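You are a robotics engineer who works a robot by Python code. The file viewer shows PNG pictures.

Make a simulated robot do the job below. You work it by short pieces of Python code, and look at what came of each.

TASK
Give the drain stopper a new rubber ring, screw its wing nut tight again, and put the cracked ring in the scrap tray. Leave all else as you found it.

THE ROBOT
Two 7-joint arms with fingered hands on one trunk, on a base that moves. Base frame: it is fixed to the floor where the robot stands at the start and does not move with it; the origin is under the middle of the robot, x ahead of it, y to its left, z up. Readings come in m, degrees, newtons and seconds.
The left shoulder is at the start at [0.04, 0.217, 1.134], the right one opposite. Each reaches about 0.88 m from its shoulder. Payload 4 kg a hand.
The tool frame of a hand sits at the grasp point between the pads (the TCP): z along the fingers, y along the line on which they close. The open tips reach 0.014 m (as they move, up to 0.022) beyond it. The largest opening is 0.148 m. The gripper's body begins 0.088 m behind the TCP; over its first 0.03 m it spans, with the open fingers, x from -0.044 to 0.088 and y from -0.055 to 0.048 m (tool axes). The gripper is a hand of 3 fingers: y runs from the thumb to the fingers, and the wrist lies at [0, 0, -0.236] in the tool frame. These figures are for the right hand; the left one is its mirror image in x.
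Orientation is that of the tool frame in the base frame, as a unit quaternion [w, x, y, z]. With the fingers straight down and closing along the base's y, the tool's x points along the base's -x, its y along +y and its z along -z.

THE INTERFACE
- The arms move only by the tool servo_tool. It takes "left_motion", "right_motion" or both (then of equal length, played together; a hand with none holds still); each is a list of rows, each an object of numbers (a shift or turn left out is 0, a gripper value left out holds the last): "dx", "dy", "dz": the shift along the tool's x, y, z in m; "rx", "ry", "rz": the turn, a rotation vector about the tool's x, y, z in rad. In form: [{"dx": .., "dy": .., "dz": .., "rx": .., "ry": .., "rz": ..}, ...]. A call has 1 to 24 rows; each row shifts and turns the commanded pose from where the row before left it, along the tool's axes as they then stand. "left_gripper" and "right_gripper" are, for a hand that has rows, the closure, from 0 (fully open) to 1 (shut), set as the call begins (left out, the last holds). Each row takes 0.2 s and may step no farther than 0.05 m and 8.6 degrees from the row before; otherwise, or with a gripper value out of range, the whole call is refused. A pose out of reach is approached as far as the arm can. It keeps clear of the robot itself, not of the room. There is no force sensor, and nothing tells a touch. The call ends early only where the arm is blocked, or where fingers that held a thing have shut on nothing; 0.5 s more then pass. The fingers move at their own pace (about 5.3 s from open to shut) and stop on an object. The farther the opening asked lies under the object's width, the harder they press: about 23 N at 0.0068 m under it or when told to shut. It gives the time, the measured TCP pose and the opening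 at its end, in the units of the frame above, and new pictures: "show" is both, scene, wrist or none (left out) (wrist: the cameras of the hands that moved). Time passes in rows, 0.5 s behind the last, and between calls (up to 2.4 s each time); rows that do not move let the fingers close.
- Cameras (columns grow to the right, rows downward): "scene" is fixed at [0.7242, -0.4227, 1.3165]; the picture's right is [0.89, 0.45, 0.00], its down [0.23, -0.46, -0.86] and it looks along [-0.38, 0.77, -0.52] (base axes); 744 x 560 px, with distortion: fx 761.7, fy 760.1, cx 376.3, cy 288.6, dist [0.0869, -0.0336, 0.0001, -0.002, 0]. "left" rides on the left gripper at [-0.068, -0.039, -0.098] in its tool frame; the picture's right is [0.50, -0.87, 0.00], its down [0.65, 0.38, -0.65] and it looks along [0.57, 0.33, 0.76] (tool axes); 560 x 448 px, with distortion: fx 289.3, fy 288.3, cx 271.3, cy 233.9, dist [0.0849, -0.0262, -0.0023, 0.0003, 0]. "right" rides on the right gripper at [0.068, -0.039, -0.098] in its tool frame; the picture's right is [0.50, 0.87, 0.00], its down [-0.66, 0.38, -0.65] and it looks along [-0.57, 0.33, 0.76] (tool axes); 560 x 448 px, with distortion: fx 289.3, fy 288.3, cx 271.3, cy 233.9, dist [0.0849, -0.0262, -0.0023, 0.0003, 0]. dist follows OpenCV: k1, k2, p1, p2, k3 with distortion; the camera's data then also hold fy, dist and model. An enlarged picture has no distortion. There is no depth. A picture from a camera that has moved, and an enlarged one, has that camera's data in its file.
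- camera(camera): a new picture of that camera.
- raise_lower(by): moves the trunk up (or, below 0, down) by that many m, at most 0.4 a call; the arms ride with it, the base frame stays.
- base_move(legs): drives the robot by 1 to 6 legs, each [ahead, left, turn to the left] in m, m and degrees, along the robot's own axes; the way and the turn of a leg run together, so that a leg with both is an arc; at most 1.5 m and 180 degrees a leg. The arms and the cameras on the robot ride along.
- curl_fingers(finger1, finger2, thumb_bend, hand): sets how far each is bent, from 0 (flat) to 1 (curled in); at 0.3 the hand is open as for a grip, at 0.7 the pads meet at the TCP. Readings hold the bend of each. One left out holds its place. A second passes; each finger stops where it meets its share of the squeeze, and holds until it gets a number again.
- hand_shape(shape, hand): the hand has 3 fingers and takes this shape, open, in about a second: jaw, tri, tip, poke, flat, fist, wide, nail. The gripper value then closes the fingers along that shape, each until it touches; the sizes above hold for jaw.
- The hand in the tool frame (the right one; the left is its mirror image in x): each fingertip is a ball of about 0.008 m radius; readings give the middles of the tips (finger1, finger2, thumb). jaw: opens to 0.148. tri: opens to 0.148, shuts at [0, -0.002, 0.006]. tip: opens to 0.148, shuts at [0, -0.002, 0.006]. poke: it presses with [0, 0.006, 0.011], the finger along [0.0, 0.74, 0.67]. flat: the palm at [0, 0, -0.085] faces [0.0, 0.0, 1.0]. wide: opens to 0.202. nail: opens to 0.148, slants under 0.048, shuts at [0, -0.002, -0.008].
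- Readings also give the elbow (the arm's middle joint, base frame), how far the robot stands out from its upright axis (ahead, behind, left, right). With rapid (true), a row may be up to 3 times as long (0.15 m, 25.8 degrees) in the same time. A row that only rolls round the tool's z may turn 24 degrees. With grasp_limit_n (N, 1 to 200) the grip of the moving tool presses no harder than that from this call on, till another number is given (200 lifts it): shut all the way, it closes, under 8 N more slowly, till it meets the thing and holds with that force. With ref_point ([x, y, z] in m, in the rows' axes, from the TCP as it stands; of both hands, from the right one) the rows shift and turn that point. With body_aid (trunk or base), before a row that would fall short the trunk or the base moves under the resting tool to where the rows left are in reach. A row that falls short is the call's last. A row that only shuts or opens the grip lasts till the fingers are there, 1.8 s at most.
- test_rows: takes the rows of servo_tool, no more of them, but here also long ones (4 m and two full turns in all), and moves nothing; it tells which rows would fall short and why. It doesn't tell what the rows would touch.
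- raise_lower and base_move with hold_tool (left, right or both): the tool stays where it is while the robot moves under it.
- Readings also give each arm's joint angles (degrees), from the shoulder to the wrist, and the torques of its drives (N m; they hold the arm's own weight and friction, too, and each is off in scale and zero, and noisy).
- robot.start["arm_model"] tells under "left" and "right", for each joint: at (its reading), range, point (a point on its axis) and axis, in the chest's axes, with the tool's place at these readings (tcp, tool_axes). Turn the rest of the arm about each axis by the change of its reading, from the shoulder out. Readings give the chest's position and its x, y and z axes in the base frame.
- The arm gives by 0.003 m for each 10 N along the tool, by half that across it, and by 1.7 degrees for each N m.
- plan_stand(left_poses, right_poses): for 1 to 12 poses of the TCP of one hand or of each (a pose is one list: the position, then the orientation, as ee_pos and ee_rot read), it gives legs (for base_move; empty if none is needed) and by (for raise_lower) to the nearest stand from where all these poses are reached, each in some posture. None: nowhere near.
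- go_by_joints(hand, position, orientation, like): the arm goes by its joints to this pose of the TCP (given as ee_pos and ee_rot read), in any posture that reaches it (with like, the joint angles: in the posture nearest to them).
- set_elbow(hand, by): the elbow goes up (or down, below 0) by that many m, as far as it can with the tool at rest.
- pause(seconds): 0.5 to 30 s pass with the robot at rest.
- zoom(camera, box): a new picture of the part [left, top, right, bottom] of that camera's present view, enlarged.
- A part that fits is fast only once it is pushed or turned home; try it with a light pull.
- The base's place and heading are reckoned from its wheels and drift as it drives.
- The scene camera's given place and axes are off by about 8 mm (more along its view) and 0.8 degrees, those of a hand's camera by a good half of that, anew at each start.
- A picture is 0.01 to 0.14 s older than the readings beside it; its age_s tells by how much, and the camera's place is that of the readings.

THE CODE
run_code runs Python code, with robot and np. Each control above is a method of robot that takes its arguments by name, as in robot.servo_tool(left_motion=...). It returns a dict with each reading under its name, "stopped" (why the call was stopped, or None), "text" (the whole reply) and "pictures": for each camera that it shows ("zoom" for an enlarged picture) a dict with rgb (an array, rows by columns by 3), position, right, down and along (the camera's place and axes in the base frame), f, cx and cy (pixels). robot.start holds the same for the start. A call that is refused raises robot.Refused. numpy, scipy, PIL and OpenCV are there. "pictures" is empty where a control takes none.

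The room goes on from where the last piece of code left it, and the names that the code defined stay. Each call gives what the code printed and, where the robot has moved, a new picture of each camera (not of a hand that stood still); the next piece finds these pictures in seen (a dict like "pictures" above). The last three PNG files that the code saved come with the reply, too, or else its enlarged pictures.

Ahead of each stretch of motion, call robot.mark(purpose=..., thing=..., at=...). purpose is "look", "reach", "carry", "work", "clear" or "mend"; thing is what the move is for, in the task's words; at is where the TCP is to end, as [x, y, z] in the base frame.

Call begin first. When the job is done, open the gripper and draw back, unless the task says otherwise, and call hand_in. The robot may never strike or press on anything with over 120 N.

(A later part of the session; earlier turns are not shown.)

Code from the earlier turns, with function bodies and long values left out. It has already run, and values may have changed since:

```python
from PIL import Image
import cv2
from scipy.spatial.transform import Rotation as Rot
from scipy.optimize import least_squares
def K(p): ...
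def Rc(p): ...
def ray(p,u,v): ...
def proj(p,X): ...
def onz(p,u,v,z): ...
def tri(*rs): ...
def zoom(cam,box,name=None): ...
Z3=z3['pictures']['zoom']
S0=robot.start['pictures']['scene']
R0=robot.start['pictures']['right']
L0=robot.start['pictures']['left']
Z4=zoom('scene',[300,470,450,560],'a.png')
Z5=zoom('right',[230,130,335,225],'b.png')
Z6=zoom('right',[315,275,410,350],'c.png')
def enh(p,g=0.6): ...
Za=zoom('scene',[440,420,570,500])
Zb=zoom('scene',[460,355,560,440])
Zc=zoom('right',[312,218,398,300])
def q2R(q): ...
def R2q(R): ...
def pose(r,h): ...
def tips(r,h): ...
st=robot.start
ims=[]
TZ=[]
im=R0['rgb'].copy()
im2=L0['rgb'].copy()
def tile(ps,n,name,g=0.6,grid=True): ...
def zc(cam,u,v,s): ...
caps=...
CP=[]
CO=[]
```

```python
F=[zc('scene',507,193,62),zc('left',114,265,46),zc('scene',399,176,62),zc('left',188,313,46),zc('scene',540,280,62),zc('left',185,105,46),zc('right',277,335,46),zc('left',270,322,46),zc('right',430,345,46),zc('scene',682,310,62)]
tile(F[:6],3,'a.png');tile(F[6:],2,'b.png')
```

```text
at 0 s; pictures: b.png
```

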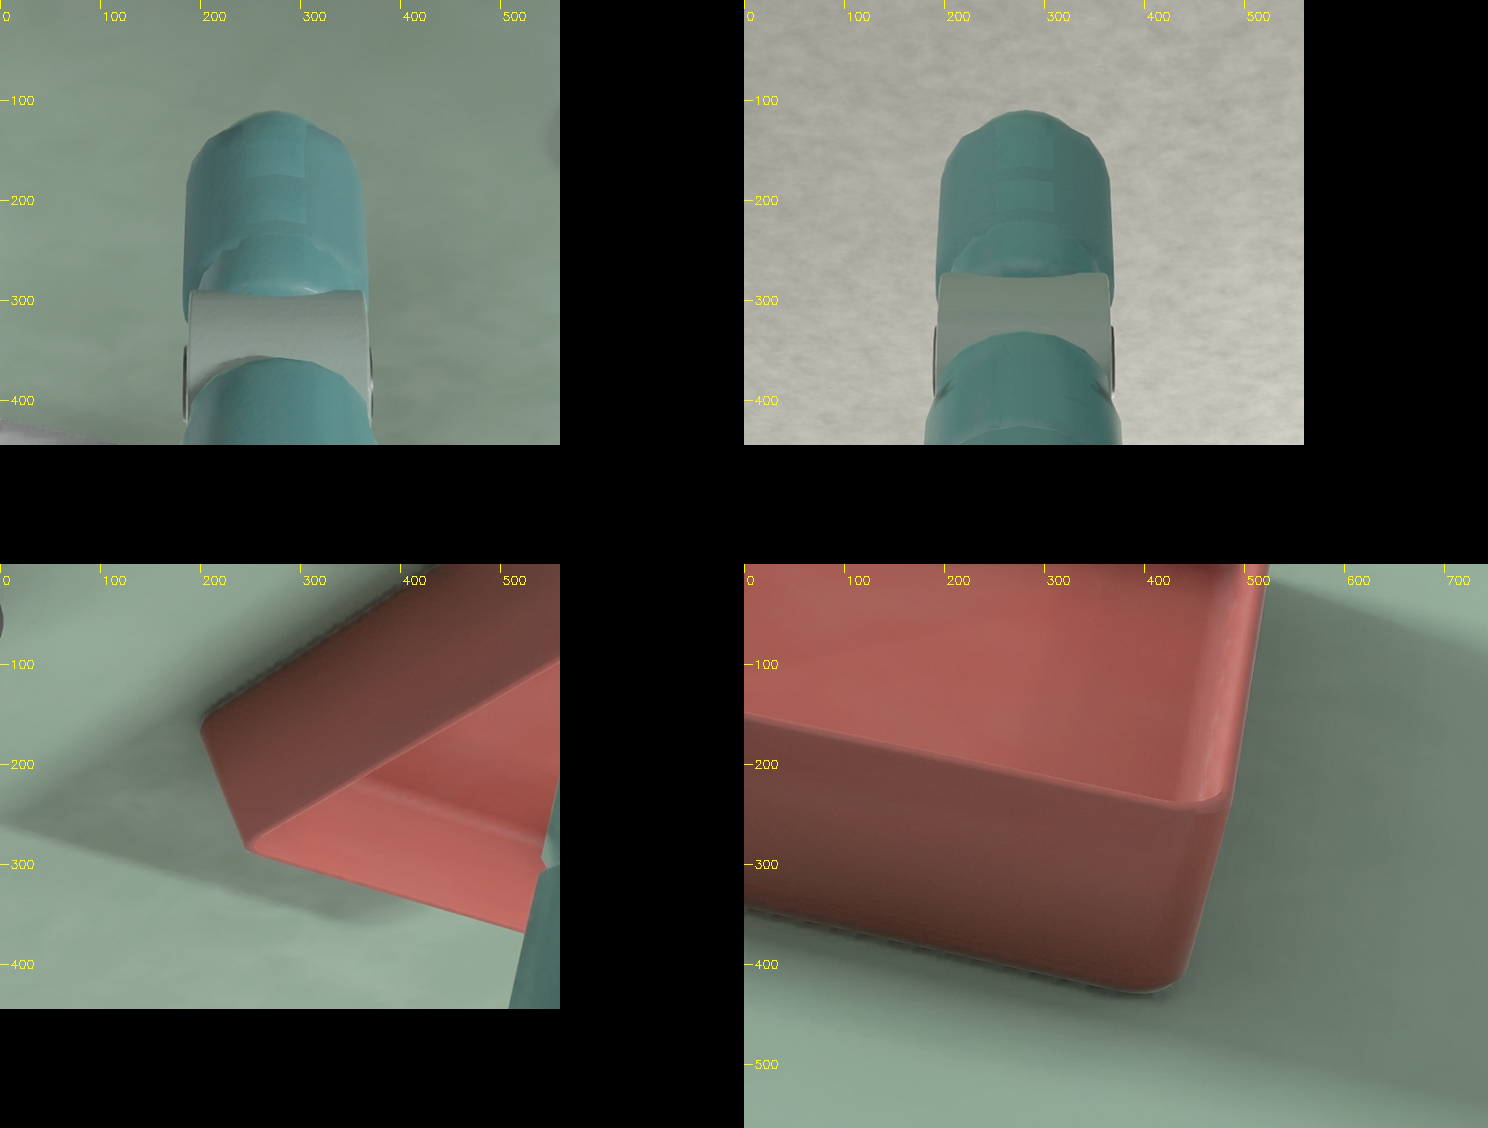

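View /workdir/runs/start0/a.png

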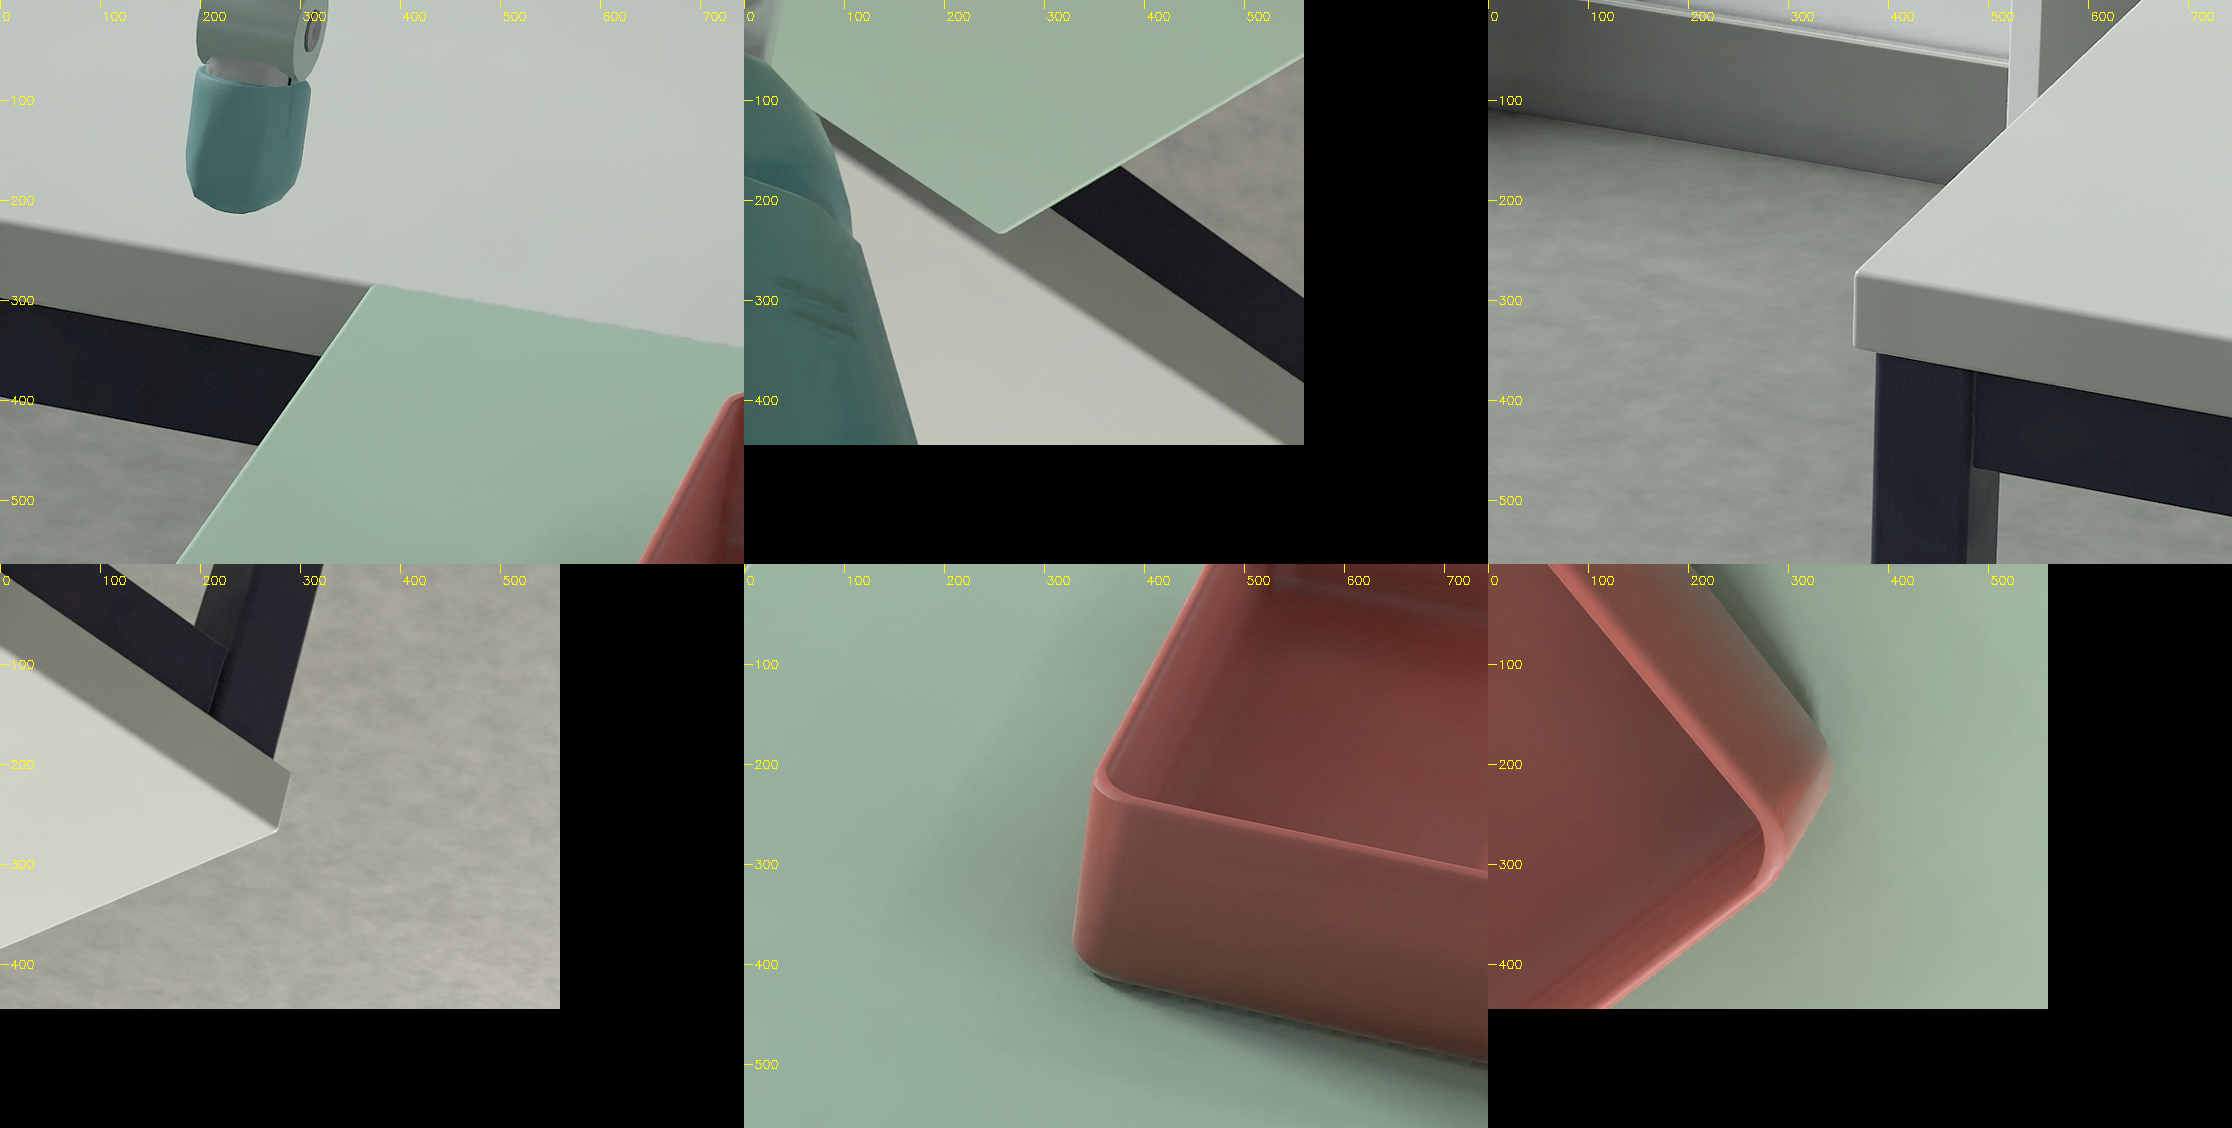

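View /workdir/runs/start0/b.png

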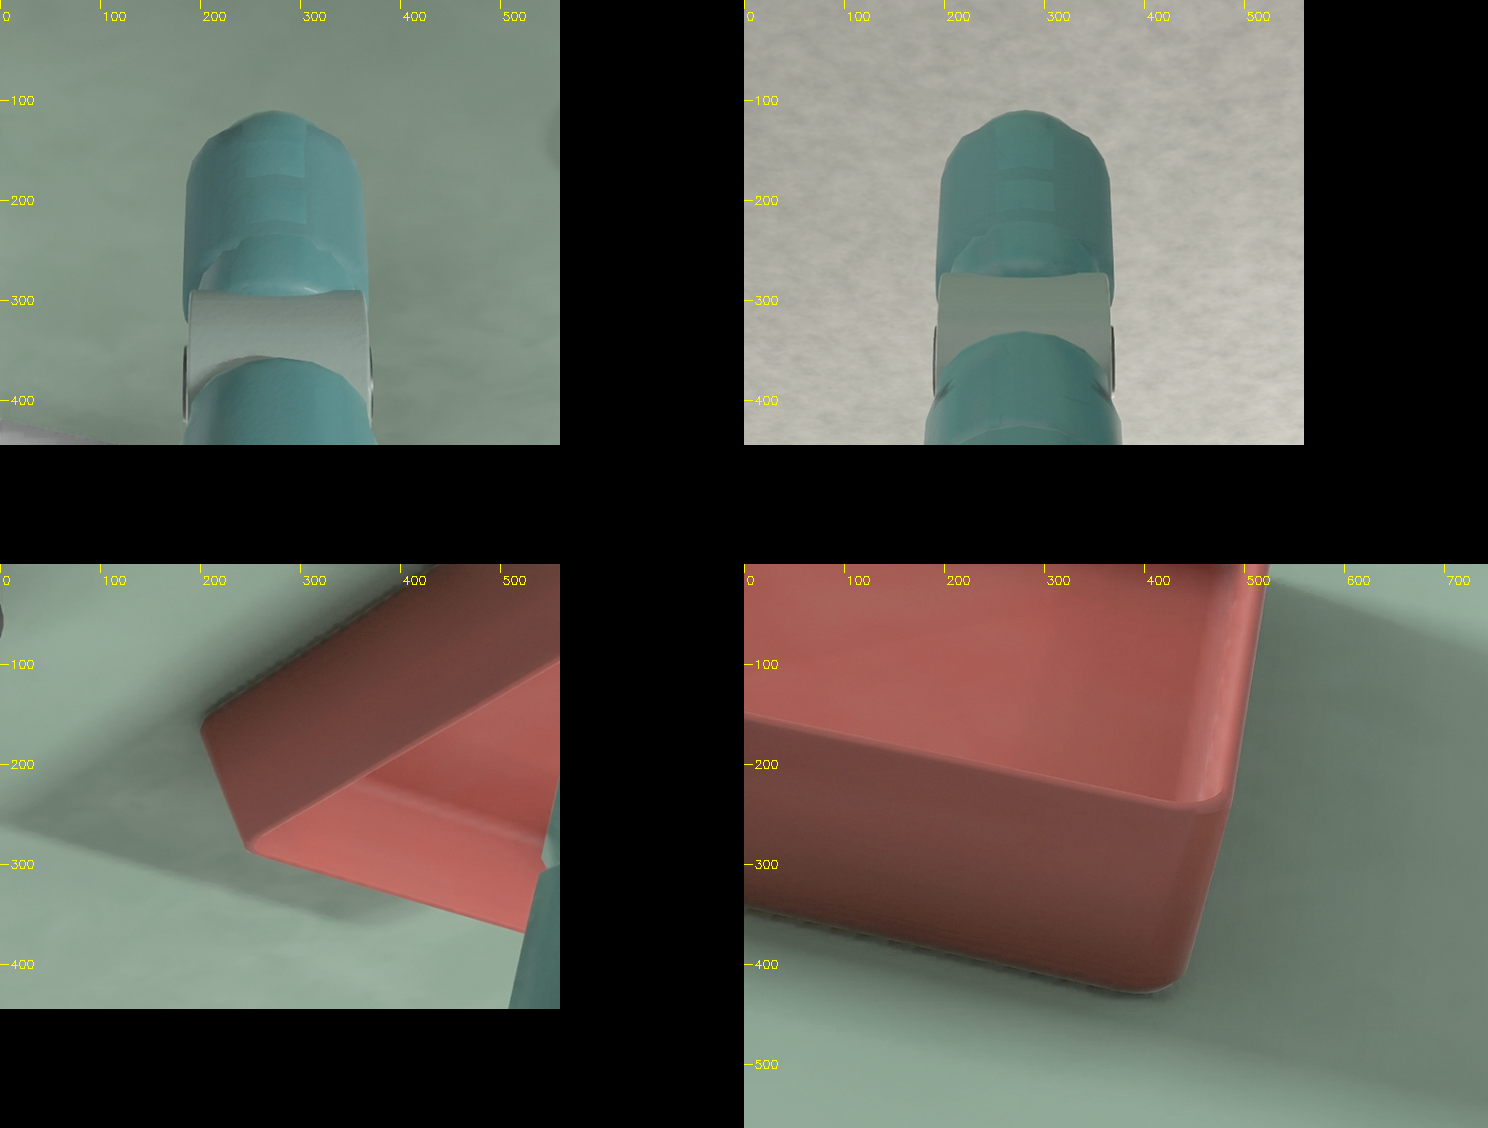

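```python
def fix(p,d):
    q=dict(p);R=Rc(p);q['position']=np.array(p['position'])+R.T@d[:3]
    R2=Rot.from_rotvec(d[3:]).as_matrix()@R;q['right'],q['down'],q['along']=R2;return q
FD={'A':np.array([np.cos(np.pi/6),.5,0]),'B':np.array([-np.cos(np.pi/6),.5,0]),'T':np.array([0,-1.,0])}
def cappt(f,c,side):
    e=FD[f];n=np.array([-e[1],e[0],0]);return e*c[0]+n*c[1]*side+np.array([0,0,c[2]])
lab=[('right','T','d'),('right','A','d'),('left','B','d'),('left','T','d'),('left','B','m'),('right','B','d'),('right','B','m'),('right','T','d'),('left','B','d'),('left','B','m'),None,('left','T','d'),('left','A','m')]
capobs=[]
c0={'d':np.array([.078,.009,-.014]),'m':np.array([.068,.01,-.04])}
def addcap(cam,p,uv,h,f,k):
    P,R=pose(st,h)
    if cam=='scene':
        e=FD[f];n=R@np.array([-e[1],e[0],0]);s=np.sign(n@(p['position']-(P+R@(e*.078))))
    else: s=min([1,-1],key=lambda s:np.linalg.norm(proj(p,P+R@cappt(f,c0[k],s))[0]-uv))
    capobs.append((cam,p,np.array(uv,float),h,f,k,s))
for (cam,p,cc),l in zip(CO,lab):
    if l:
        P,R=pose(st,l[0]);e=FD[l[1]];n=R@np.array([-e[1],e[0],0]);s=np.sign(n@(p['position']-(P+R@(e*.078))))
        capobs.append((cam,p,cc,*l,s))
for cam,p,f,uvs in [('right',F[6],'B',[(185,383),(371.5,383)]),('left',F[7],'A',[(191,362),(369,362)])]:
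    P,R=pose(st,cam);ss=sorted([1,-1],key=lambda s:proj(p,P+R@cappt(f,c0['d'],s))[0][0])
    for s,uv in zip(ss,uvs): capobs.append((cam,p,np.array(uv,float),cam,f,'d',s))
pts={'bolt':[('scene',Zb,(755/2,310/2),1),('right',Zc,(662/2,771/2),1)],
 'mat':[('scene',F[0],(373,286),2),('left',F[1],(257,233),2)],
 'tabT':[('scene',F[2],(368,273),2),('left',F[3],(277,267),2)],
 'tabB':[('scene',F[2],(367,347),2),('left',F[3],(291,208),2)],
 'tabC':[('scene',F[2],(486,467),2),('left',F[3],(226,86),2)],
 'tray1':[('scene',F[4],(360,222),4),('left',F[5],(287,286),4)],
 'tray2':[('scene',F[9],(468,242),4),('right',F[8],(252,284),4)]}
class Fit:
    def __init__(s): s.v={}
    def add(s,k,x): s.v[k]=np.atleast_1d(np.array(x,float))
    def run(s,fn,**kw):
        ks=list(s.v);ns=np.cumsum([0]+[len(s.v[k]) for k in ks])
        un=lambda x:{k:x[ns[i]:ns[i+1]] for i,k in enumerate(ks)}
        r=least_squares(lambda x:np.concatenate([np.ravel(a) for a in fn(un(x))]),np.concatenate([s.v[k] for k in ks]),x_scale=0.001,**kw)
        s.v=un(r.x);s.sd=un(np.sqrt(np.diag(np.linalg.pinv(r.jac.T@r.jac))));s.r=r;return s.v
B=Fit()
for c in ['scene','right','left']: B.add(c,np.zeros(6))
for h in ['right','left']: B.add('e'+h,np.zeros(6))
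B.add('d',c0['d']);B.add('m',c0['m']);B.add('tipz',[0])
for k,o in pts.items(): B.add(k,tri(*[ray(p,*uv) for _,p,uv,_ in o])[0])
def res0(v):
    r=[v['scene']/np.r_[.006,.006,.01,[.01]*3],v['right']/np.r_[.004,.004,.006,[.006]*3],v['left']/np.r_[.004,.004,.006,[.006]*3],v['tipz']/.0007]
    HP={}
    for h in ['right','left']:
        r.append(v['e'+h]/np.r_[[.0004]*3,[.0015]*3]);P,R=pose(st,h);HP[h]=(P+v['e'+h][:3],Rot.from_rotvec(v['e'+h][3:]).as_matrix()@R)
    for cam,p,uv,h,f,k,s in capobs:
        P,R=HP[h];r.append((proj(fix(p,v[cam]),P+R@cappt(f,v[k],s))[0]-uv)/(1.5 if cam=='scene' else 3))
    for (T,p),uv,(h,f) in zip(TZ,[(525,168),(518,176),(537,155),(468,230),(467,213),(465,223)],[('right','A'),('right','B'),('right','T'),('left','B'),('left','A'),('left','T')]):
        P,R=HP[h];r.append((proj(fix(p,v['scene']),P+R@(FD[f]*.082+[0,0,.006+v['tipz'][0]]))[0]-uv)/5)
    for k,o in pts.items():
        for cam,p,uv,s in o: r.append((proj(fix(p,v[cam]),v[k])[0]-uv)/s)
    r.append((v['tabT'][:2]-v['tabB'][:2])/.001)
    return r
v=B.run(res0)
for k in v: print(k,v[k],B.sd[k])
print(np.round(B.r.fun,1))
```

```text
scene [-0.0085  0.004  -0.007   0.0097  0.0062  0.0087] [0.0011 0.0012 0.0013 0.0015 0.0016 0.0015]
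right [-0.0035 -0.0067  0.002   0.0053  0.0027  0.0013] [0.0006 0.0007 0.0008 0.0021 0.0032 0.0018]
left [ 0.0011 -0.0013 -0.0072  0.0032  0.0038  0.0017] [0.0006 0.0006 0.0008 0.0019 0.0035 0.002 ]
eright [ 0.0005  0.0004  0.0003  0.0005  0.0003 -0.0003] [0.0004 0.0004 0.0004 0.0013 0.0013 0.0013]
eleft [-0.0005 -0.0003 -0.0002  0.0003  0.0001 -0.0021] [0.0004 0.0004 0.0004 0.0013 0.0014 0.0013]
d [ 0.0783  0.0083 -0.0163] [0.0002 0.0001 0.0007]
m [ 0.0668  0.0086 -0.048 ] [0.0002 0.0003 0.0008]
tipz [-0.0001] [0.0007]
bolt [0.5808 0.1106 0.8841] [0.0005 0.0013 0.0012]
mat [0.3944 0.6706 0.8027] [0.002  0.0059 0.0034]
tabT [0.1957 0.6798 0.7932] [0.0028 0.0049 0.0028]
tabB [0.1958 0.6798 0.7699] [0.0028 0.005  0.003 ]
tabC [0.2302 0.6903 0.7348] [0.0029 0.0056 0.0035]
tray1 [0.5291 0.3791 0.8462] [0.0008 0.0014 0.0017]
tray2 [0.7112 0.3921 0.8445] [0.001  0.0041 0.0024]
[-1.4  0.7 -0.7  1.   0.6  0.9 -0.9 -1.7  0.3  0.9  0.4  0.2  0.3 -0.3 -1.2  0.5  0.6  0.3 -0.2  1.3  0.9  0.7  0.3  0.2 -0.2 -1.3 -0.7 -0.6  0.2
  0.1 -1.4  0.7  0.9  0.5 -1.2 -0.1 -1.  -0.7  0.1 -0.1  0.3 -0.   0.1 -0.   0.1 -0.2  0.2  0.2 -0.2  0.  -0.2  1.4 -0.6 -0.5  0.5 -0.3  0.1 -2.3
  0.3  1.6  0.5  0.2  0.5 -1.2  1.  -1.3  0.3  1.5 -2.  -1.6  0.5  0.3  0.7  0.5 -0.2 -0.1  0.1  0.1  0.2 -0.4 -0.2 -0.2 -0.4  0.1 -0.   0.1 -0.
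  0.1  0.3  0.   0.3 -0.2 -0.2 -0.1 -0.3  0.2  0.   0.1  0.1  0.1 -0.3 -0.3 -0.4 -0.1 -0. ]
at 0 s; pictures: none, as the robot has not moved
```

```python
H=lambda L:np.array(L,float)/2
circ=[ # name, axis, cam, pic, pts
('ptop','S','scene',Za,H([(185,60),(228,200),(350,338),(565,458),(830,498),(1050,470),(1235,378),(1337,215)])),
('pbot','S','scene',Za,H([(265,333),(430,455),(640,535),(830,556),(1035,528),(1237,435)])),
('rtop','S','scene',Za,H([(150,300),(330,490),(560,600),(830,640),(1070,612),(1270,510),(1370,370)])),
('rbot','S','scene',Za,H([(180,505),(330,645),(545,747),(830,787),(1040,760),(1230,665)])),
('bbot','S','scene',Za,H([(245,615),(400,735),(600,812),(810,833),(1000,810),(1160,735)])),
('hbase','S','scene',Za,H([(575,150),(680,217),(790,237),(900,218),(965,160)])),
('ntop','S','scene',Zb,H([(497,530),(530,447),(620,402),(900,458),(957,570),(905,648),(760,688),(530,610)])),
('nside','S','scene',Zb,H([(490,570),(540,640),(760,708),(860,693),(940,645),(972,575)])),
('nbot','S','scene',Zb,H([(475,735),(520,795),(760,866),(860,848),(930,790)])),
('htop','S','scene',Zb,H([(455,740),(520,835),(760,893),(860,875),(940,820)])),
('pinb','S','scene',Zb,H([(645,545),(690,583),(740,592),(800,572)])),
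('ptop','S','scene',Zb,H([(500,428),(300,475),(140,570),(1050,522),(1250,675)])),
('ptop','S','right',Zc,H([(250,425),(380,308),(520,258),(660,245),(800,275),(900,350),(915,500),(830,610),(480,712),(340,680),(250,595)])),
('rtop','S','right',Zc,H([(205,370),(300,265),(450,190),(640,163),(800,198),(920,305)])),
('rbot','S','right',Zc,H([(220,262),(330,168),(500,98),(620,86),(770,112),(870,180)])),
('bbot','S','right',Zc,H([(260,192),(350,125),(480,78),(590,65),(700,80)])),
('Nt','N','scene',Z4,[(60,380),(75,455),(125,530),(690,380),(672,465),(615,535),(85,270),(665,270)]),
('Nib','N','scene',Z4,[(200,350),(280,295),(375,279),(470,297),(550,350)]),
('Nit','N','scene',Z4,[(230,490),(300,528),(375,538),(450,528),(520,490)]),
('Nt','N','right',Z5,[(76,235),(110,135),(180,82),(275,62),(370,85),(440,140),(470,230),(435,325),(110,325),(272,406)]),
('Nib','N','right',Z5,[(165,272),(215,312),(272,323),(330,312),(380,272)]),
('Nit','N','right',Z5,[(170,168),(220,138),(275,129),(330,138),(380,172)]),
('Mt','M','scene',Z3,[(137,205),(170,285),(260,348),(400,380),(510,362),(565,320),(573,285)]),
('Mt','M','right',Z6,[(143,255),(190,212),(290,190),(370,205),(403,245),(250,337)]),
]
B.add('N',[.53,-.04]);B.add('M',[.7,.25])
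for k,(r,z) in dict(ptop=(.045,.835),pbot=(.046,.83),rtop=(.05,.825),rbot=(.05,.812),bbot=(.046,.803),hbase=(.017,.835),ntop=(.015,.865),nside=(.016,.864),nbot=(.016,.848),htop=(.017,.846),pinb=(.006,.865),Nt=(.05,.82),Nib=(.035,.803),Nit=(.035,.823),Mt=(.04,.82)).items(): B.add(k,[r,z])
def res1(v):
    r=res0(v)
    for k,a,cam,p,P in circ:
        c=v['bolt'][:2] if a=='S' else v[a];q=fix(p,v[cam])
        r.append([(np.linalg.norm(onz(q,u,w,v[k][1])[:2]-c)-v[k][0])/.0005 for u,w in P])
    return r
v=B.run(res1,loss='soft_l1')
for k in v: print(k,v[k],B.sd[k])
print(np.abs(B.r.fun).max(),B.r.fun.std())
CAL={c:v[c].copy() for c in ['scene','right','left']}
a=fix(Zb,CAL['scene']);b=fix(Zc,CAL['right'])
print('near wing peak',tri(ray(a,632/2,622/2),ray(b,447/2,660/2)))
print('near wing tip',tri(ray(a,590/2,740/2),ray(b,385/2,610/2)))
print('far wing tip',tri(ray(a,883/2,104/2),ray(b,873/2,798/2)))
print('far wing peak',tri(ray(a,848/2,155/2),ray(b,822/2,792/2)))
s=fix(S0,CAL['scene'])
for uv in [(537,270),(699,303),(711,235),(568,211)]: print(onz(s,*uv,.845))
for uv in [(507,193),(400,343),(252,555)]: print(onz(s,*uv,.803))
```

```text
scene [-0.0076  0.0042 -0.008   0.0096  0.0078  0.0072] [0.0014 0.0013 0.002  0.0017 0.002  0.0016]
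right [-0.0033 -0.0068  0.002   0.0054  0.0032  0.0032] [0.0008 0.0009 0.001  0.002  0.003  0.0019]
left [ 0.0008 -0.0016 -0.0071  0.0042  0.0021  0.0009] [0.0007 0.0008 0.001  0.0021 0.0037 0.0025]
eright [ 0.0005  0.0004  0.0003 -0.      0.     -0.0004] [0.0007 0.0006 0.0005 0.0013 0.0014 0.0014]
eleft [-0.0005 -0.0002 -0.0003  0.0002  0.0011 -0.0017] [0.0007 0.0005 0.0005 0.0014 0.0017 0.0021]
d [ 0.0783  0.0081 -0.0161] [0.0003 0.0002 0.0008]
m [ 0.0669  0.0085 -0.0479] [0.0003 0.0004 0.0008]
tipz [-0.0001] [0.0007]
bolt [0.5808 0.1093 0.8845] [0.0008 0.0016 0.0016]
mat [0.3936 0.6708 0.802 ] [0.0023 0.0064 0.0036]
tabT [0.1945 0.6801 0.7928] [0.0032 0.0053 0.0031]
tabB [0.1946 0.6801 0.7694] [0.0032 0.0053 0.0033]
tabC [0.2291 0.6905 0.7343] [0.0033 0.006  0.0038]
tray1 [0.5287 0.3791 0.8455] [0.0011 0.0015 0.0018]
tray2 [0.711  0.3925 0.8435] [0.0013 0.0046 0.0029]
N [ 0.5265 -0.053 ] [0.0008 0.001 ]
M [0.7071 0.2315] [0.0011 0.0025]
ptop [0.047  0.8368] [0.0002 0.0018]
pbot [0.0479 0.8315] [0.001  0.0021]
rtop [0.0516 0.826 ] [0.0005 0.0019]
rbot [0.0527 0.8118] [0.0008 0.002 ]
bbot [0.0481 0.8017] [0.0011 0.0023]
hbase [0.0177 0.837 ] [0.0007 0.0019]
ntop [0.0159 0.8644] [0.0002 0.0017]
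nside [0.0169 0.8635] [0.0004 0.0017]
nbot [0.0169 0.8492] [0.0006 0.0019]
htop [0.018  0.8476] [0.0006 0.0019]
pinb [0.0058 0.8645] [0.0006 0.0018]
Nt [0.0516 0.8215] [0.0003 0.0018]
Nib [0.0364 0.8012] [0.0009 0.0022]
Nit [0.0355 0.8229] [0.0007 0.0021]
Mt [0.0418 0.8227] [0.0003 0.0021]
4.369579985949487 0.8771414967300697
near wing peak (array([0.5825, 0.0795, 0.8786]), [np.float64(0.0010807999611177324), np.float64(0.0010807999611177571)])
near wing tip (array([0.5827, 0.0711, 0.8744]), [np.float64(0.0015138398194487826), np.float64(0.0015138398194487566)])
far wing tip (array([0.5784, 0.1479, 0.8752]), [np.float64(0.00010866084818685896), np.float64(0.00010866084818697606)])
far wing peak (array([0.5788, 0.1382, 0.8775]), [np.float64(6.987917268808636e-05), np.float64(6.987917268800376e-05)])
[0.5278 0.3786 0.845 ]
[0.7122 0.3896 0.845 ]
[0.7028 0.5719 0.845 ]
[0.5172 0.5595 0.845 ]
[0.3941 0.6692 0.803 ]
[0.4202 0.2156 0.803 ]
[ 0.4406 -0.1054  0.803 ]
at 0 s; pictures: none, as the robot has not moved
```

```python
def Rdown(thumb_deg):
    a=np.radians(thumb_deg);y=-np.array([np.cos(a),np.sin(a),0]);z=np.array([0,0,-1.]);return np.column_stack([np.cross(y,z),y,z])
def thumb_ang(R): return np.degrees(np.arctan2(-R[1,1],-R[0,1]))
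def rows_from(P,R,poses):
    rows=[]
    for P2,R2 in poses:
        d=R.T@(P2-P);w=Rot.from_matrix(R.T@R2).as_rotvec()
        rows.append(dict(zip(['dx','dy','dz','rx','ry','rz'],map(float,np.r_[d,w]))));P,R=P2,R2
    return rows
def path(P,R,way,R2,n,blend=0.04,rspan=(0,1)):
    W=[np.array(P,float)]+[np.array(w,float) for w in way];Q=[W[0]]
    for i in range(1,len(W)-1):
        a,b=W[i-1]-W[i],W[i+1]-W[i];la,lb=np.linalg.norm(a),np.linalg.norm(b)
        A=W[i]+a/la*min(blend,la/2);Bq=W[i]+b/lb*min(blend,lb/2)
        Q+=[(1-t)**2*A+2*t*(1-t)*W[i]+t*t*Bq for t in np.linspace(0,1,15)]
    Q.append(W[-1]);Q=np.array(Q);s=np.r_[0,np.cumsum(np.linalg.norm(np.diff(Q,axis=0),axis=1))]
    w=Rot.from_matrix(R.T@R2).as_rotvec();out=[]
    for k in range(1,n+1):
        t=k/n;e=0.3*t+0.7*(3*t*t-2*t**3);f=np.clip((t-rspan[0])/(rspan[1]-rspan[0]),0,1);f=0.5*f+0.5*(3*f*f-2*f**3)
        out.append((np.array([np.interp(e*s[-1],s,Q[:,j]) for j in range(3)]),R@Rot.from_rotvec(w*f).as_matrix()))
    return rows_from(P,R,out)
def show(r,hs=('right','left')):
    print('t',r['time_s'],'stopped',r['stopped'],'chest',r['chest position'])
    for h in hs:
        P,R=pose(r,h);T=np.array(r[h+'_fingertips'])
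        print(h,P,'thumb',round(thumb_ang(R),2),'z',R[:,2],'w',r[h+'_grip_width'],'bend',r[h+'_bend']);print('  tip r',np.hypot(T[:,0],T[:,1]),'z',T[:,2]);print('  q',r[h+'_joint angles'],'tau',r[h+'_joint torques'])
SP=v['bolt'][:2].copy();NP=v['N'].copy();TRAY=np.array([.615,.475]);ZT=.802
pp=lambda P,a:[float(x) for x in list(P)+R2q(Rdown(a))]
print(robot.plan_stand(right_poses=[pp([*SP,.87],-117),pp([*SP,.93],60)],left_poses=[pp([*SP,.83],-90),pp([*NP,.825],-90),pp([*TRAY,.83],-90)])['text'])
P,R=pose(st,'right')
print(robot.test_rows(right_motion=rows_from(P,R,[(np.r_[SP,.93],Rdown(-117)),(np.r_[SP,.87],Rdown(-117))])+[{'rz':-np.radians(30)}]*10)['text'])
l=fix(L0,CAL['left'])
for uv in [(339,140),(350,175),(375,200),(400,207)]: print(onz(l,*uv,.15))
```

```text
legs: [[0.15, 0.075, 0.0]]
by: 0.1
every row is in reach
right fingertips at the last pose, as now bent (base frame): [[0.618, 0.182, 0.867], [0.625, 0.04, 0.866], [0.499, 0.105, 0.866]]
[0.0882 0.2646 0.15  ]
[-0.0627  0.2782  0.15  ]
[-0.2239  0.2308  0.15  ]
[-0.3101  0.1538  0.15  ]
at 0 s; pictures: scene
```

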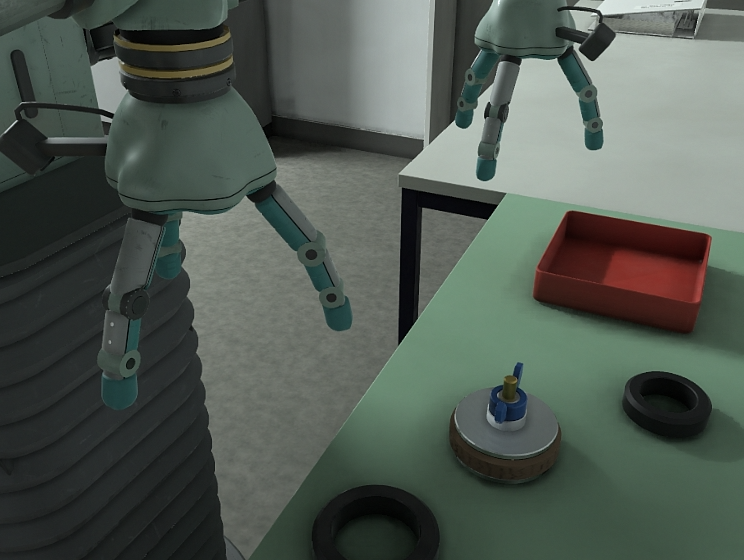

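```python
robot.mark(purpose='reach',thing='wing nut',at=[float(SP[0]),float(SP[1]),0.87])
r=robot.base_move(legs=[[0.06,0.10,0]]);show(r);print(r['robot x, y, heading'])
```

```text
t 2.0 stopped None chest [0.064, 0.0994, 1.1334]
right [ 0.4974 -0.0163  1.0429] thumb -90.23 z [-0.002  0.    -1.   ] w 0.1481 bend [0.3, 0.3, 0.3]
  tip r [0.082  0.0817 0.0817] z [0.0065 0.0057 0.0065]
  q [103.3, 30.6, -80.1, 108.3, -119.0, 127.4, 125.3] tau [17.79, -2.05, 5.8, -1.53, -0.16, -0.01, 0.02]
left [0.5635 0.3975 1.0376] thumb -89.89 z [ 0.  0. -1.] w 0.1479 bend [0.3, 0.3, 0.3]
  tip r [0.0824 0.0815 0.0823] z [0.0056 0.0061 0.0055]
  q [107.1, 49.1, -90.0, 93.9, -123.3, 127.6, -89.3] tau [15.78, -3.09, 5.67, -0.77, -0.03, -0.08, 0.05]
[0.061, 0.1035, 0.1]
at 2 s; pictures: scene, right, left
```

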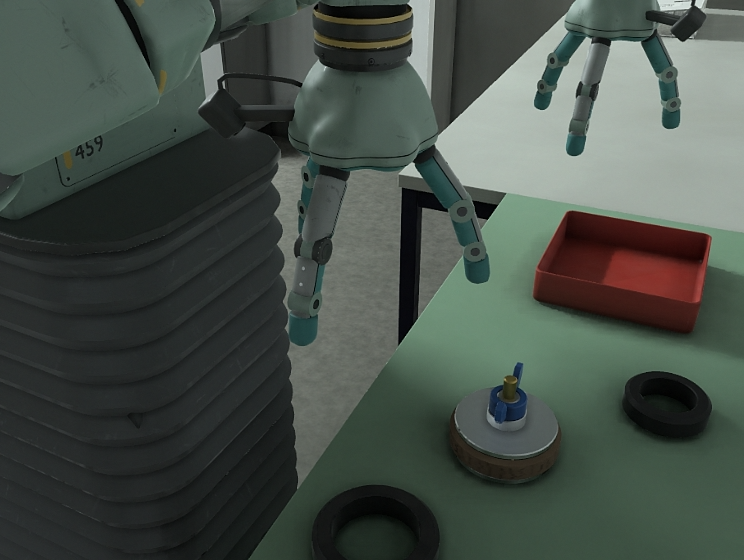

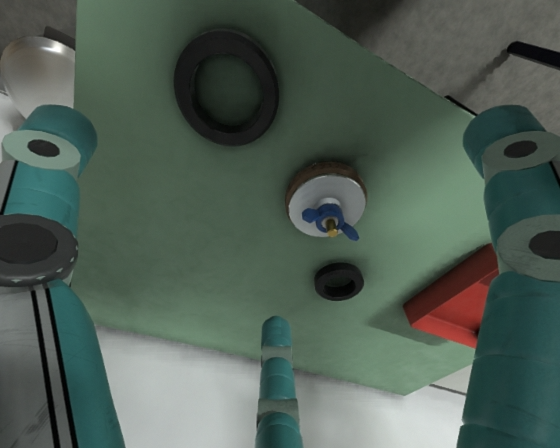

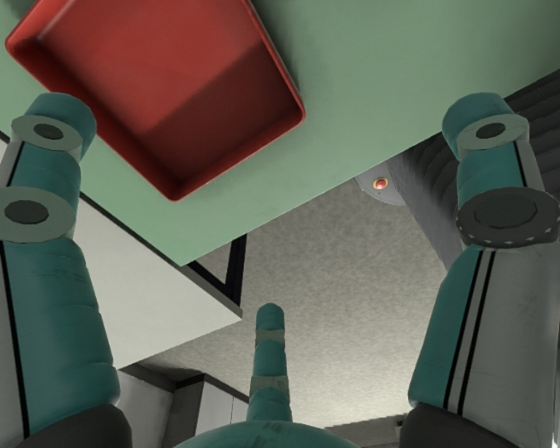

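```python
r1=r
def ring3(c,rad,z,n=72):
    a=np.linspace(0,2*np.pi,n);return np.c_[c[0]+rad*np.cos(a),c[1]+rad*np.sin(a),np.full(n,z)]
def zat(cam,X,size):
    p=robot.camera(camera=cam)['pictures'][cam];q=fix(p,CAL[cam]);u,w=proj(q,X)[0]
    Hh,W=p['rgb'].shape[:2]
    s=max(size*q['f']/((np.array(X)-q['position'])@q['along']),W/12);t=s*Hh/W
    s=min(s,W/2);t=min(t,Hh/2)
    u=min(max(u,s),W-s);w=min(max(w,t),Hh-t)
    z=zoom(cam,[u-s,w-t,u+s,w+t]);z=fix(z,CAL[cam]);z['cam']=cam;return z
def over(p,circles=(),points=()):
    q=dict(p);im=p['rgb'].copy()
    for c,rad,z in circles:
        for u,w in proj(p,ring3(c,rad,z)): cv2.circle(im,(int(round(u)),int(round(w))),1,(255,0,0),-1)
    for X in points:
        u,w=proj(p,X)[0];cv2.circle(im,(int(round(u)),int(round(w))),int(.008*p['f']/((X-p['position'])@p['along'])),(255,255,0),1)
    q['rgb']=im;return q
P,R=pose(r,'right')
robot.mark(purpose='reach',thing='wing nut',at=[float(SP[0]),float(SP[1]),0.87])
r=robot.servo_tool(right_motion=path(P,R,[[*SP,.95],[*SP,.915]],Rdown(-117),14),right_gripper=0.55);show(r,['right'])
r2=r
A1=zat('right',[*SP,.85],.07);A2=zat('scene',[*SP,.87],.09)
cs=[(SP,*v[k]) for k in ['ptop','ntop','rtop']]+[(SP,.005,.8845)]
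tile([over(A1,cs,tips(r,'right')),over(A2,cs,tips(r,'right'))],2,'a.png')
```

```text
t 6.0 stopped None chest [0.0655, 0.1004, 1.134]
right [0.5791 0.1107 0.9173] thumb -116.49 z [-0.0005 -0.0019 -1.    ] w 0.0665 bend [0.52, 0.52, 0.52]
  tip r [0.0408 0.041  0.0404] z [0.0057 0.0061 0.0064]
  q [88.5, 9.4, -83.6, 82.7, -132.3, 118.1, 149.9] tau [20.81, -0.55, 6.57, 0.46, -0.11, 0.12, 0.1]
at 6 s; pictures: scene, right, a.png
```

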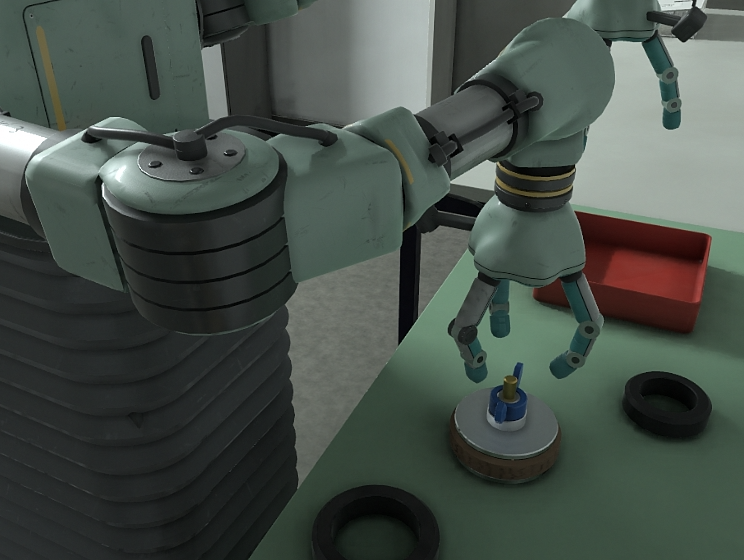

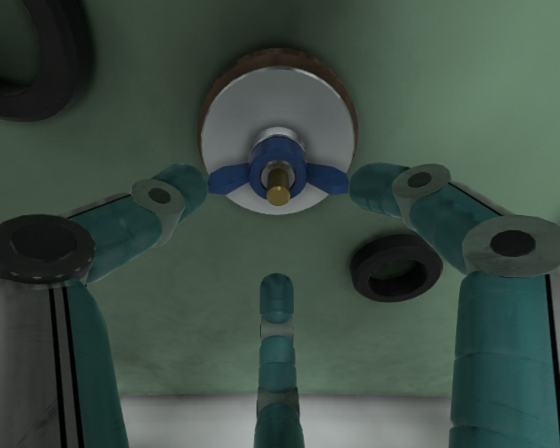

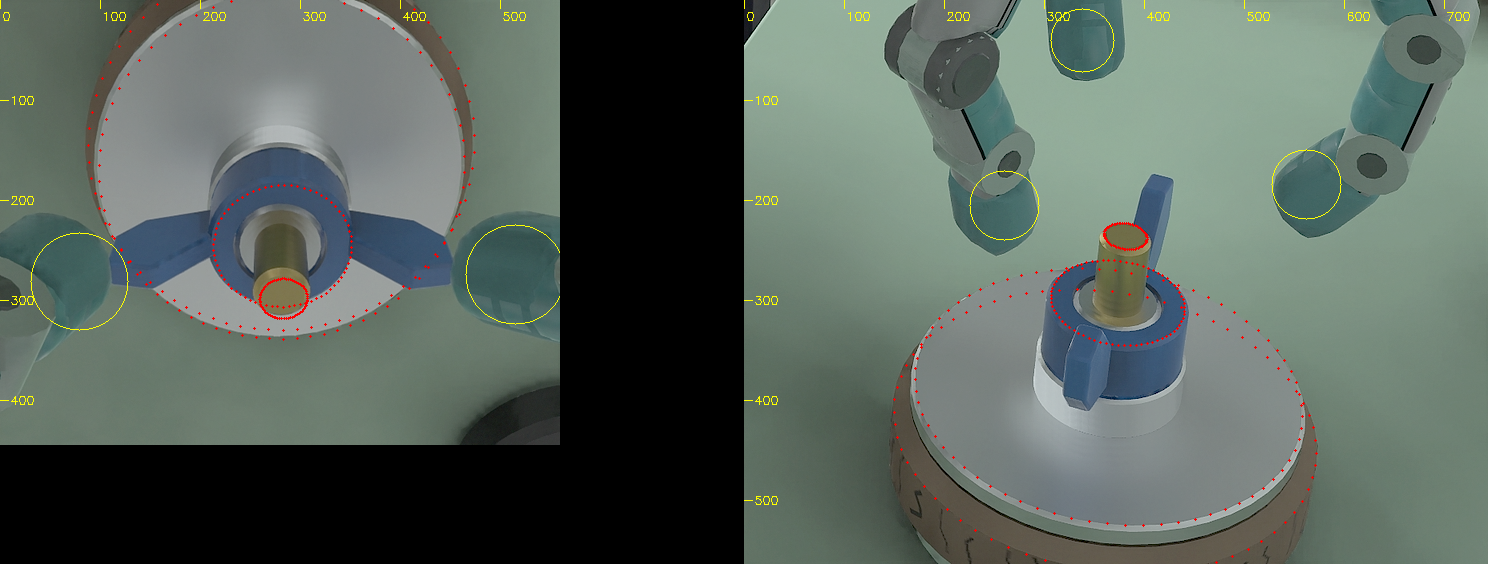

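```python
for rr,pic in [(st,R0),(r2,seen['right'])]:
    P,R=pose(rr,'right');print(R.T@(pic['position']-P),Rc(pic)@R)
def edgepts(p,c,rad,z,angs,win=6,chan=None):
    g=p['rgb'].astype(np.float32);g=cv2.GaussianBlur(g,(0,0),0.8);out=[]
    from scipy.ndimage import map_coordinates as mc
    for a in np.radians(angs):
        X=lambda a:np.array([c[0]+rad*np.cos(a),c[1]+rad*np.sin(a),z])
        u=proj(p,X(a))[0];t=proj(p,X(a+.01))[0]-u;t/=np.linalg.norm(t);n=np.array([t[1],-t[0]])
        if not(win<u[0]<g.shape[1]-win and win<u[1]<g.shape[0]-win): continue
        s=np.arange(-win,win+.01,.25);Q=u+np.outer(s,n)
        val=np.array([mc(g[...,k],[Q[:,1],Q[:,0]],order=1) for k in range(3)])
        d=np.linalg.norm(val[:,4:]-val[:,:-4],axis=0);i=np.argmax(d);out.append(Q[i+2])
    return np.array(out)
P,R=pose(r,'right')
A3=zat('right',[*SP,.875],.025);A4=zat('scene',[*SP,.875],.03)
tile([over(A3,cs),over(A4,cs)],2,'a.png')
X,e=tri(ray(A1,281.5,296),ray(fix(Zb,CAL['scene']),377.5,155));print(X,e,X-P)
```

```text
[ 0.0681 -0.038  -0.0985] [[ 0.5     0.866  -0.0005]
 [-0.6553  0.378  -0.6539]
 [-0.5662  0.3273  0.7565]]
[ 0.0672 -0.0403 -0.0965] [[ 0.4979  0.8672  0.0006]
 [-0.6565  0.3774 -0.6532]
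 [-0.5667  0.3248  0.7572]]
[0.5806 0.1092 0.8843] [np.float64(0.0003895514984923241), np.float64(0.00038955149849224523)] [ 0.0015 -0.0015 -0.033 ]
at 6 s; pictures: a.png
```

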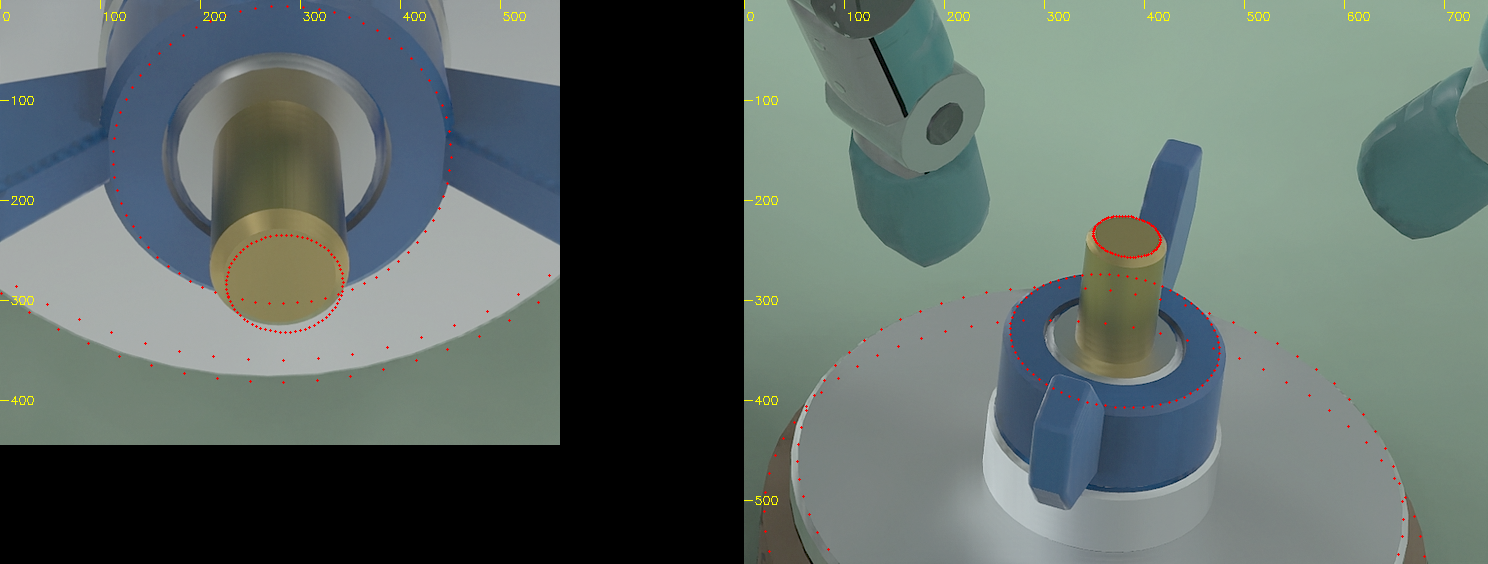

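```python
MT={};MR={}
for h,pic in [('right',R0),('left',L0)]:
    P,R=pose(st,h);P=P+v['e'+h][:3];R=Rot.from_rotvec(v['e'+h][3:]).as_matrix()@R
    q=fix(pic,CAL[h]);MT[h]=R.T@(q['position']-P);MR[h]=Rc(q)@R
def campose(p):
    h=p['cam'];R=Rc(p).T@MR[h];return p['position']-R@MT[h],R
def hpose(h):
    p=fix(robot.camera(camera=h)['pictures'][h],CAL[h]);p['cam']=h;return campose(p)
def fitc(obs,c0,freez=True):
    # obs: list of (pic, pts, rad, z); fits common centre and z shift
    def f(x):
        o=[]
        for p,Q,rad,z in obs: o+=[np.linalg.norm(onz(p,u,w,z+(x[2] if freez else 0))[:2]-x[:2])-rad for u,w in Q]
        return np.array(o)/.0003
    s=least_squares(f,np.r_[c0[:2],0],loss='soft_l1',x_scale=.001);return s.x,np.median(np.abs(s.fun))*.3
A5=zat('right',[*SP,.837],.06)
E=edgepts(A5,SP,.048,.8362,np.arange(0,360,10),7)
E2=edgepts(A3,SP-[.0004,.0004],.0048,.8845,np.arange(0,360,30),5)
x,e=fitc([(A5,E,.048,.836),(A3,E2,.0048,.8845)],SP);print(x,e)
q=over(A5,[(x,.048,.836+x[2])])
for u,w in E: cv2.circle(q['rgb'],(int(u),int(w)),2,(0,255,0),-1)
tile([q],1,'a.png')
P,R=campose(A5);print(P,thumb_ang(R),R[:,2]);print(hpose('right')[0],hpose('left')[0])
print(onz(A1,112,256,.873),onz(A1,453,256,.873))
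```

```text
[ 0.5808  0.1087 -0.0015] 0.23041396074986734
[0.5794 0.1081 0.9155] -116.64677818334387 [-0.0015 -0.0031 -1.    ]
[0.5794 0.1081 0.9155] [0.5651 0.3975 1.0373]
[0.5798 0.0718 0.873 ] [0.575  0.1462 0.873 ]
at 6 s; pictures: a.png
```

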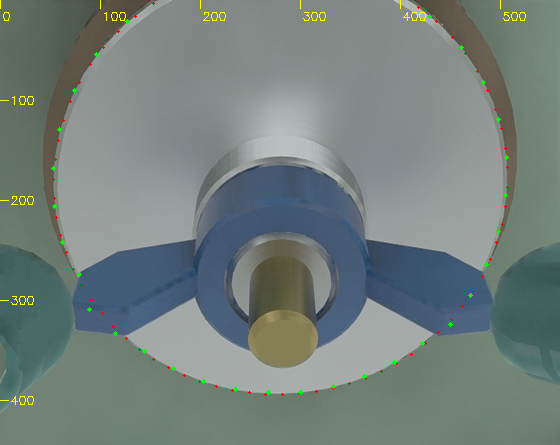

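```python
P,R=hpose('right')
SP=np.array([.5807,.1090])
robot.mark(purpose='reach',thing='wing nut',at=[float(SP[0]),float(SP[1]),0.864])
r=robot.servo_tool(right_motion=path(P,R,[[*SP,.864]],Rdown(-116.4),6),right_gripper=0.63);show(r,['right']);print(hpose('right')[0])
r=robot.servo_tool(right_motion=[{}],right_gripper=1.0);show(r,['right']);print(hpose('right')[0])
def look(h='right',name='a.png',zz=.85):
    a=zat(h,[*SP,zz],.075);b=zat('scene',[*SP,zz],.08);tile([a,b],2,name);return a,b
G0=look()
```

```text
t 7.6 stopped None chest [0.0656, 0.1004, 1.134]
right [0.5824 0.1111 0.8636] thumb -116.49 z [-0.0005 -0.0019 -1.    ] w 0.0548 bend [0.56, 0.55, 0.55]
  tip r [0.0342 0.035  0.034 ] z [0.0062 0.0061 0.0058]
  q [83.1, 9.0, -85.0, 81.7, -135.0, 113.7, 151.4] tau [20.44, -0.84, 6.11, 0.57, -0.15, -0.02, 0.05]
[0.5811 0.1095 0.8646]
t 9.5 stopped None chest [0.0658, 0.1005, 1.134]
right [0.5818 0.1111 0.8638] thumb -116.49 z [-0.0005 -0.0019 -1.    ] w 0.0313 bend [0.63, 0.64, 0.61]
  tip r [0.021  0.0206 0.0234] z [0.0052 0.0047 0.0045]
  q [83.1, 9.0, -85.0, 81.7, -135.0, 113.7, 151.4] tau [22.18, -1.51, 6.58, 0.78, -0.09, 0.14, 0.08]
[0.5806 0.1115 0.8636]
at 10 s; pictures: scene, right, a.png
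```

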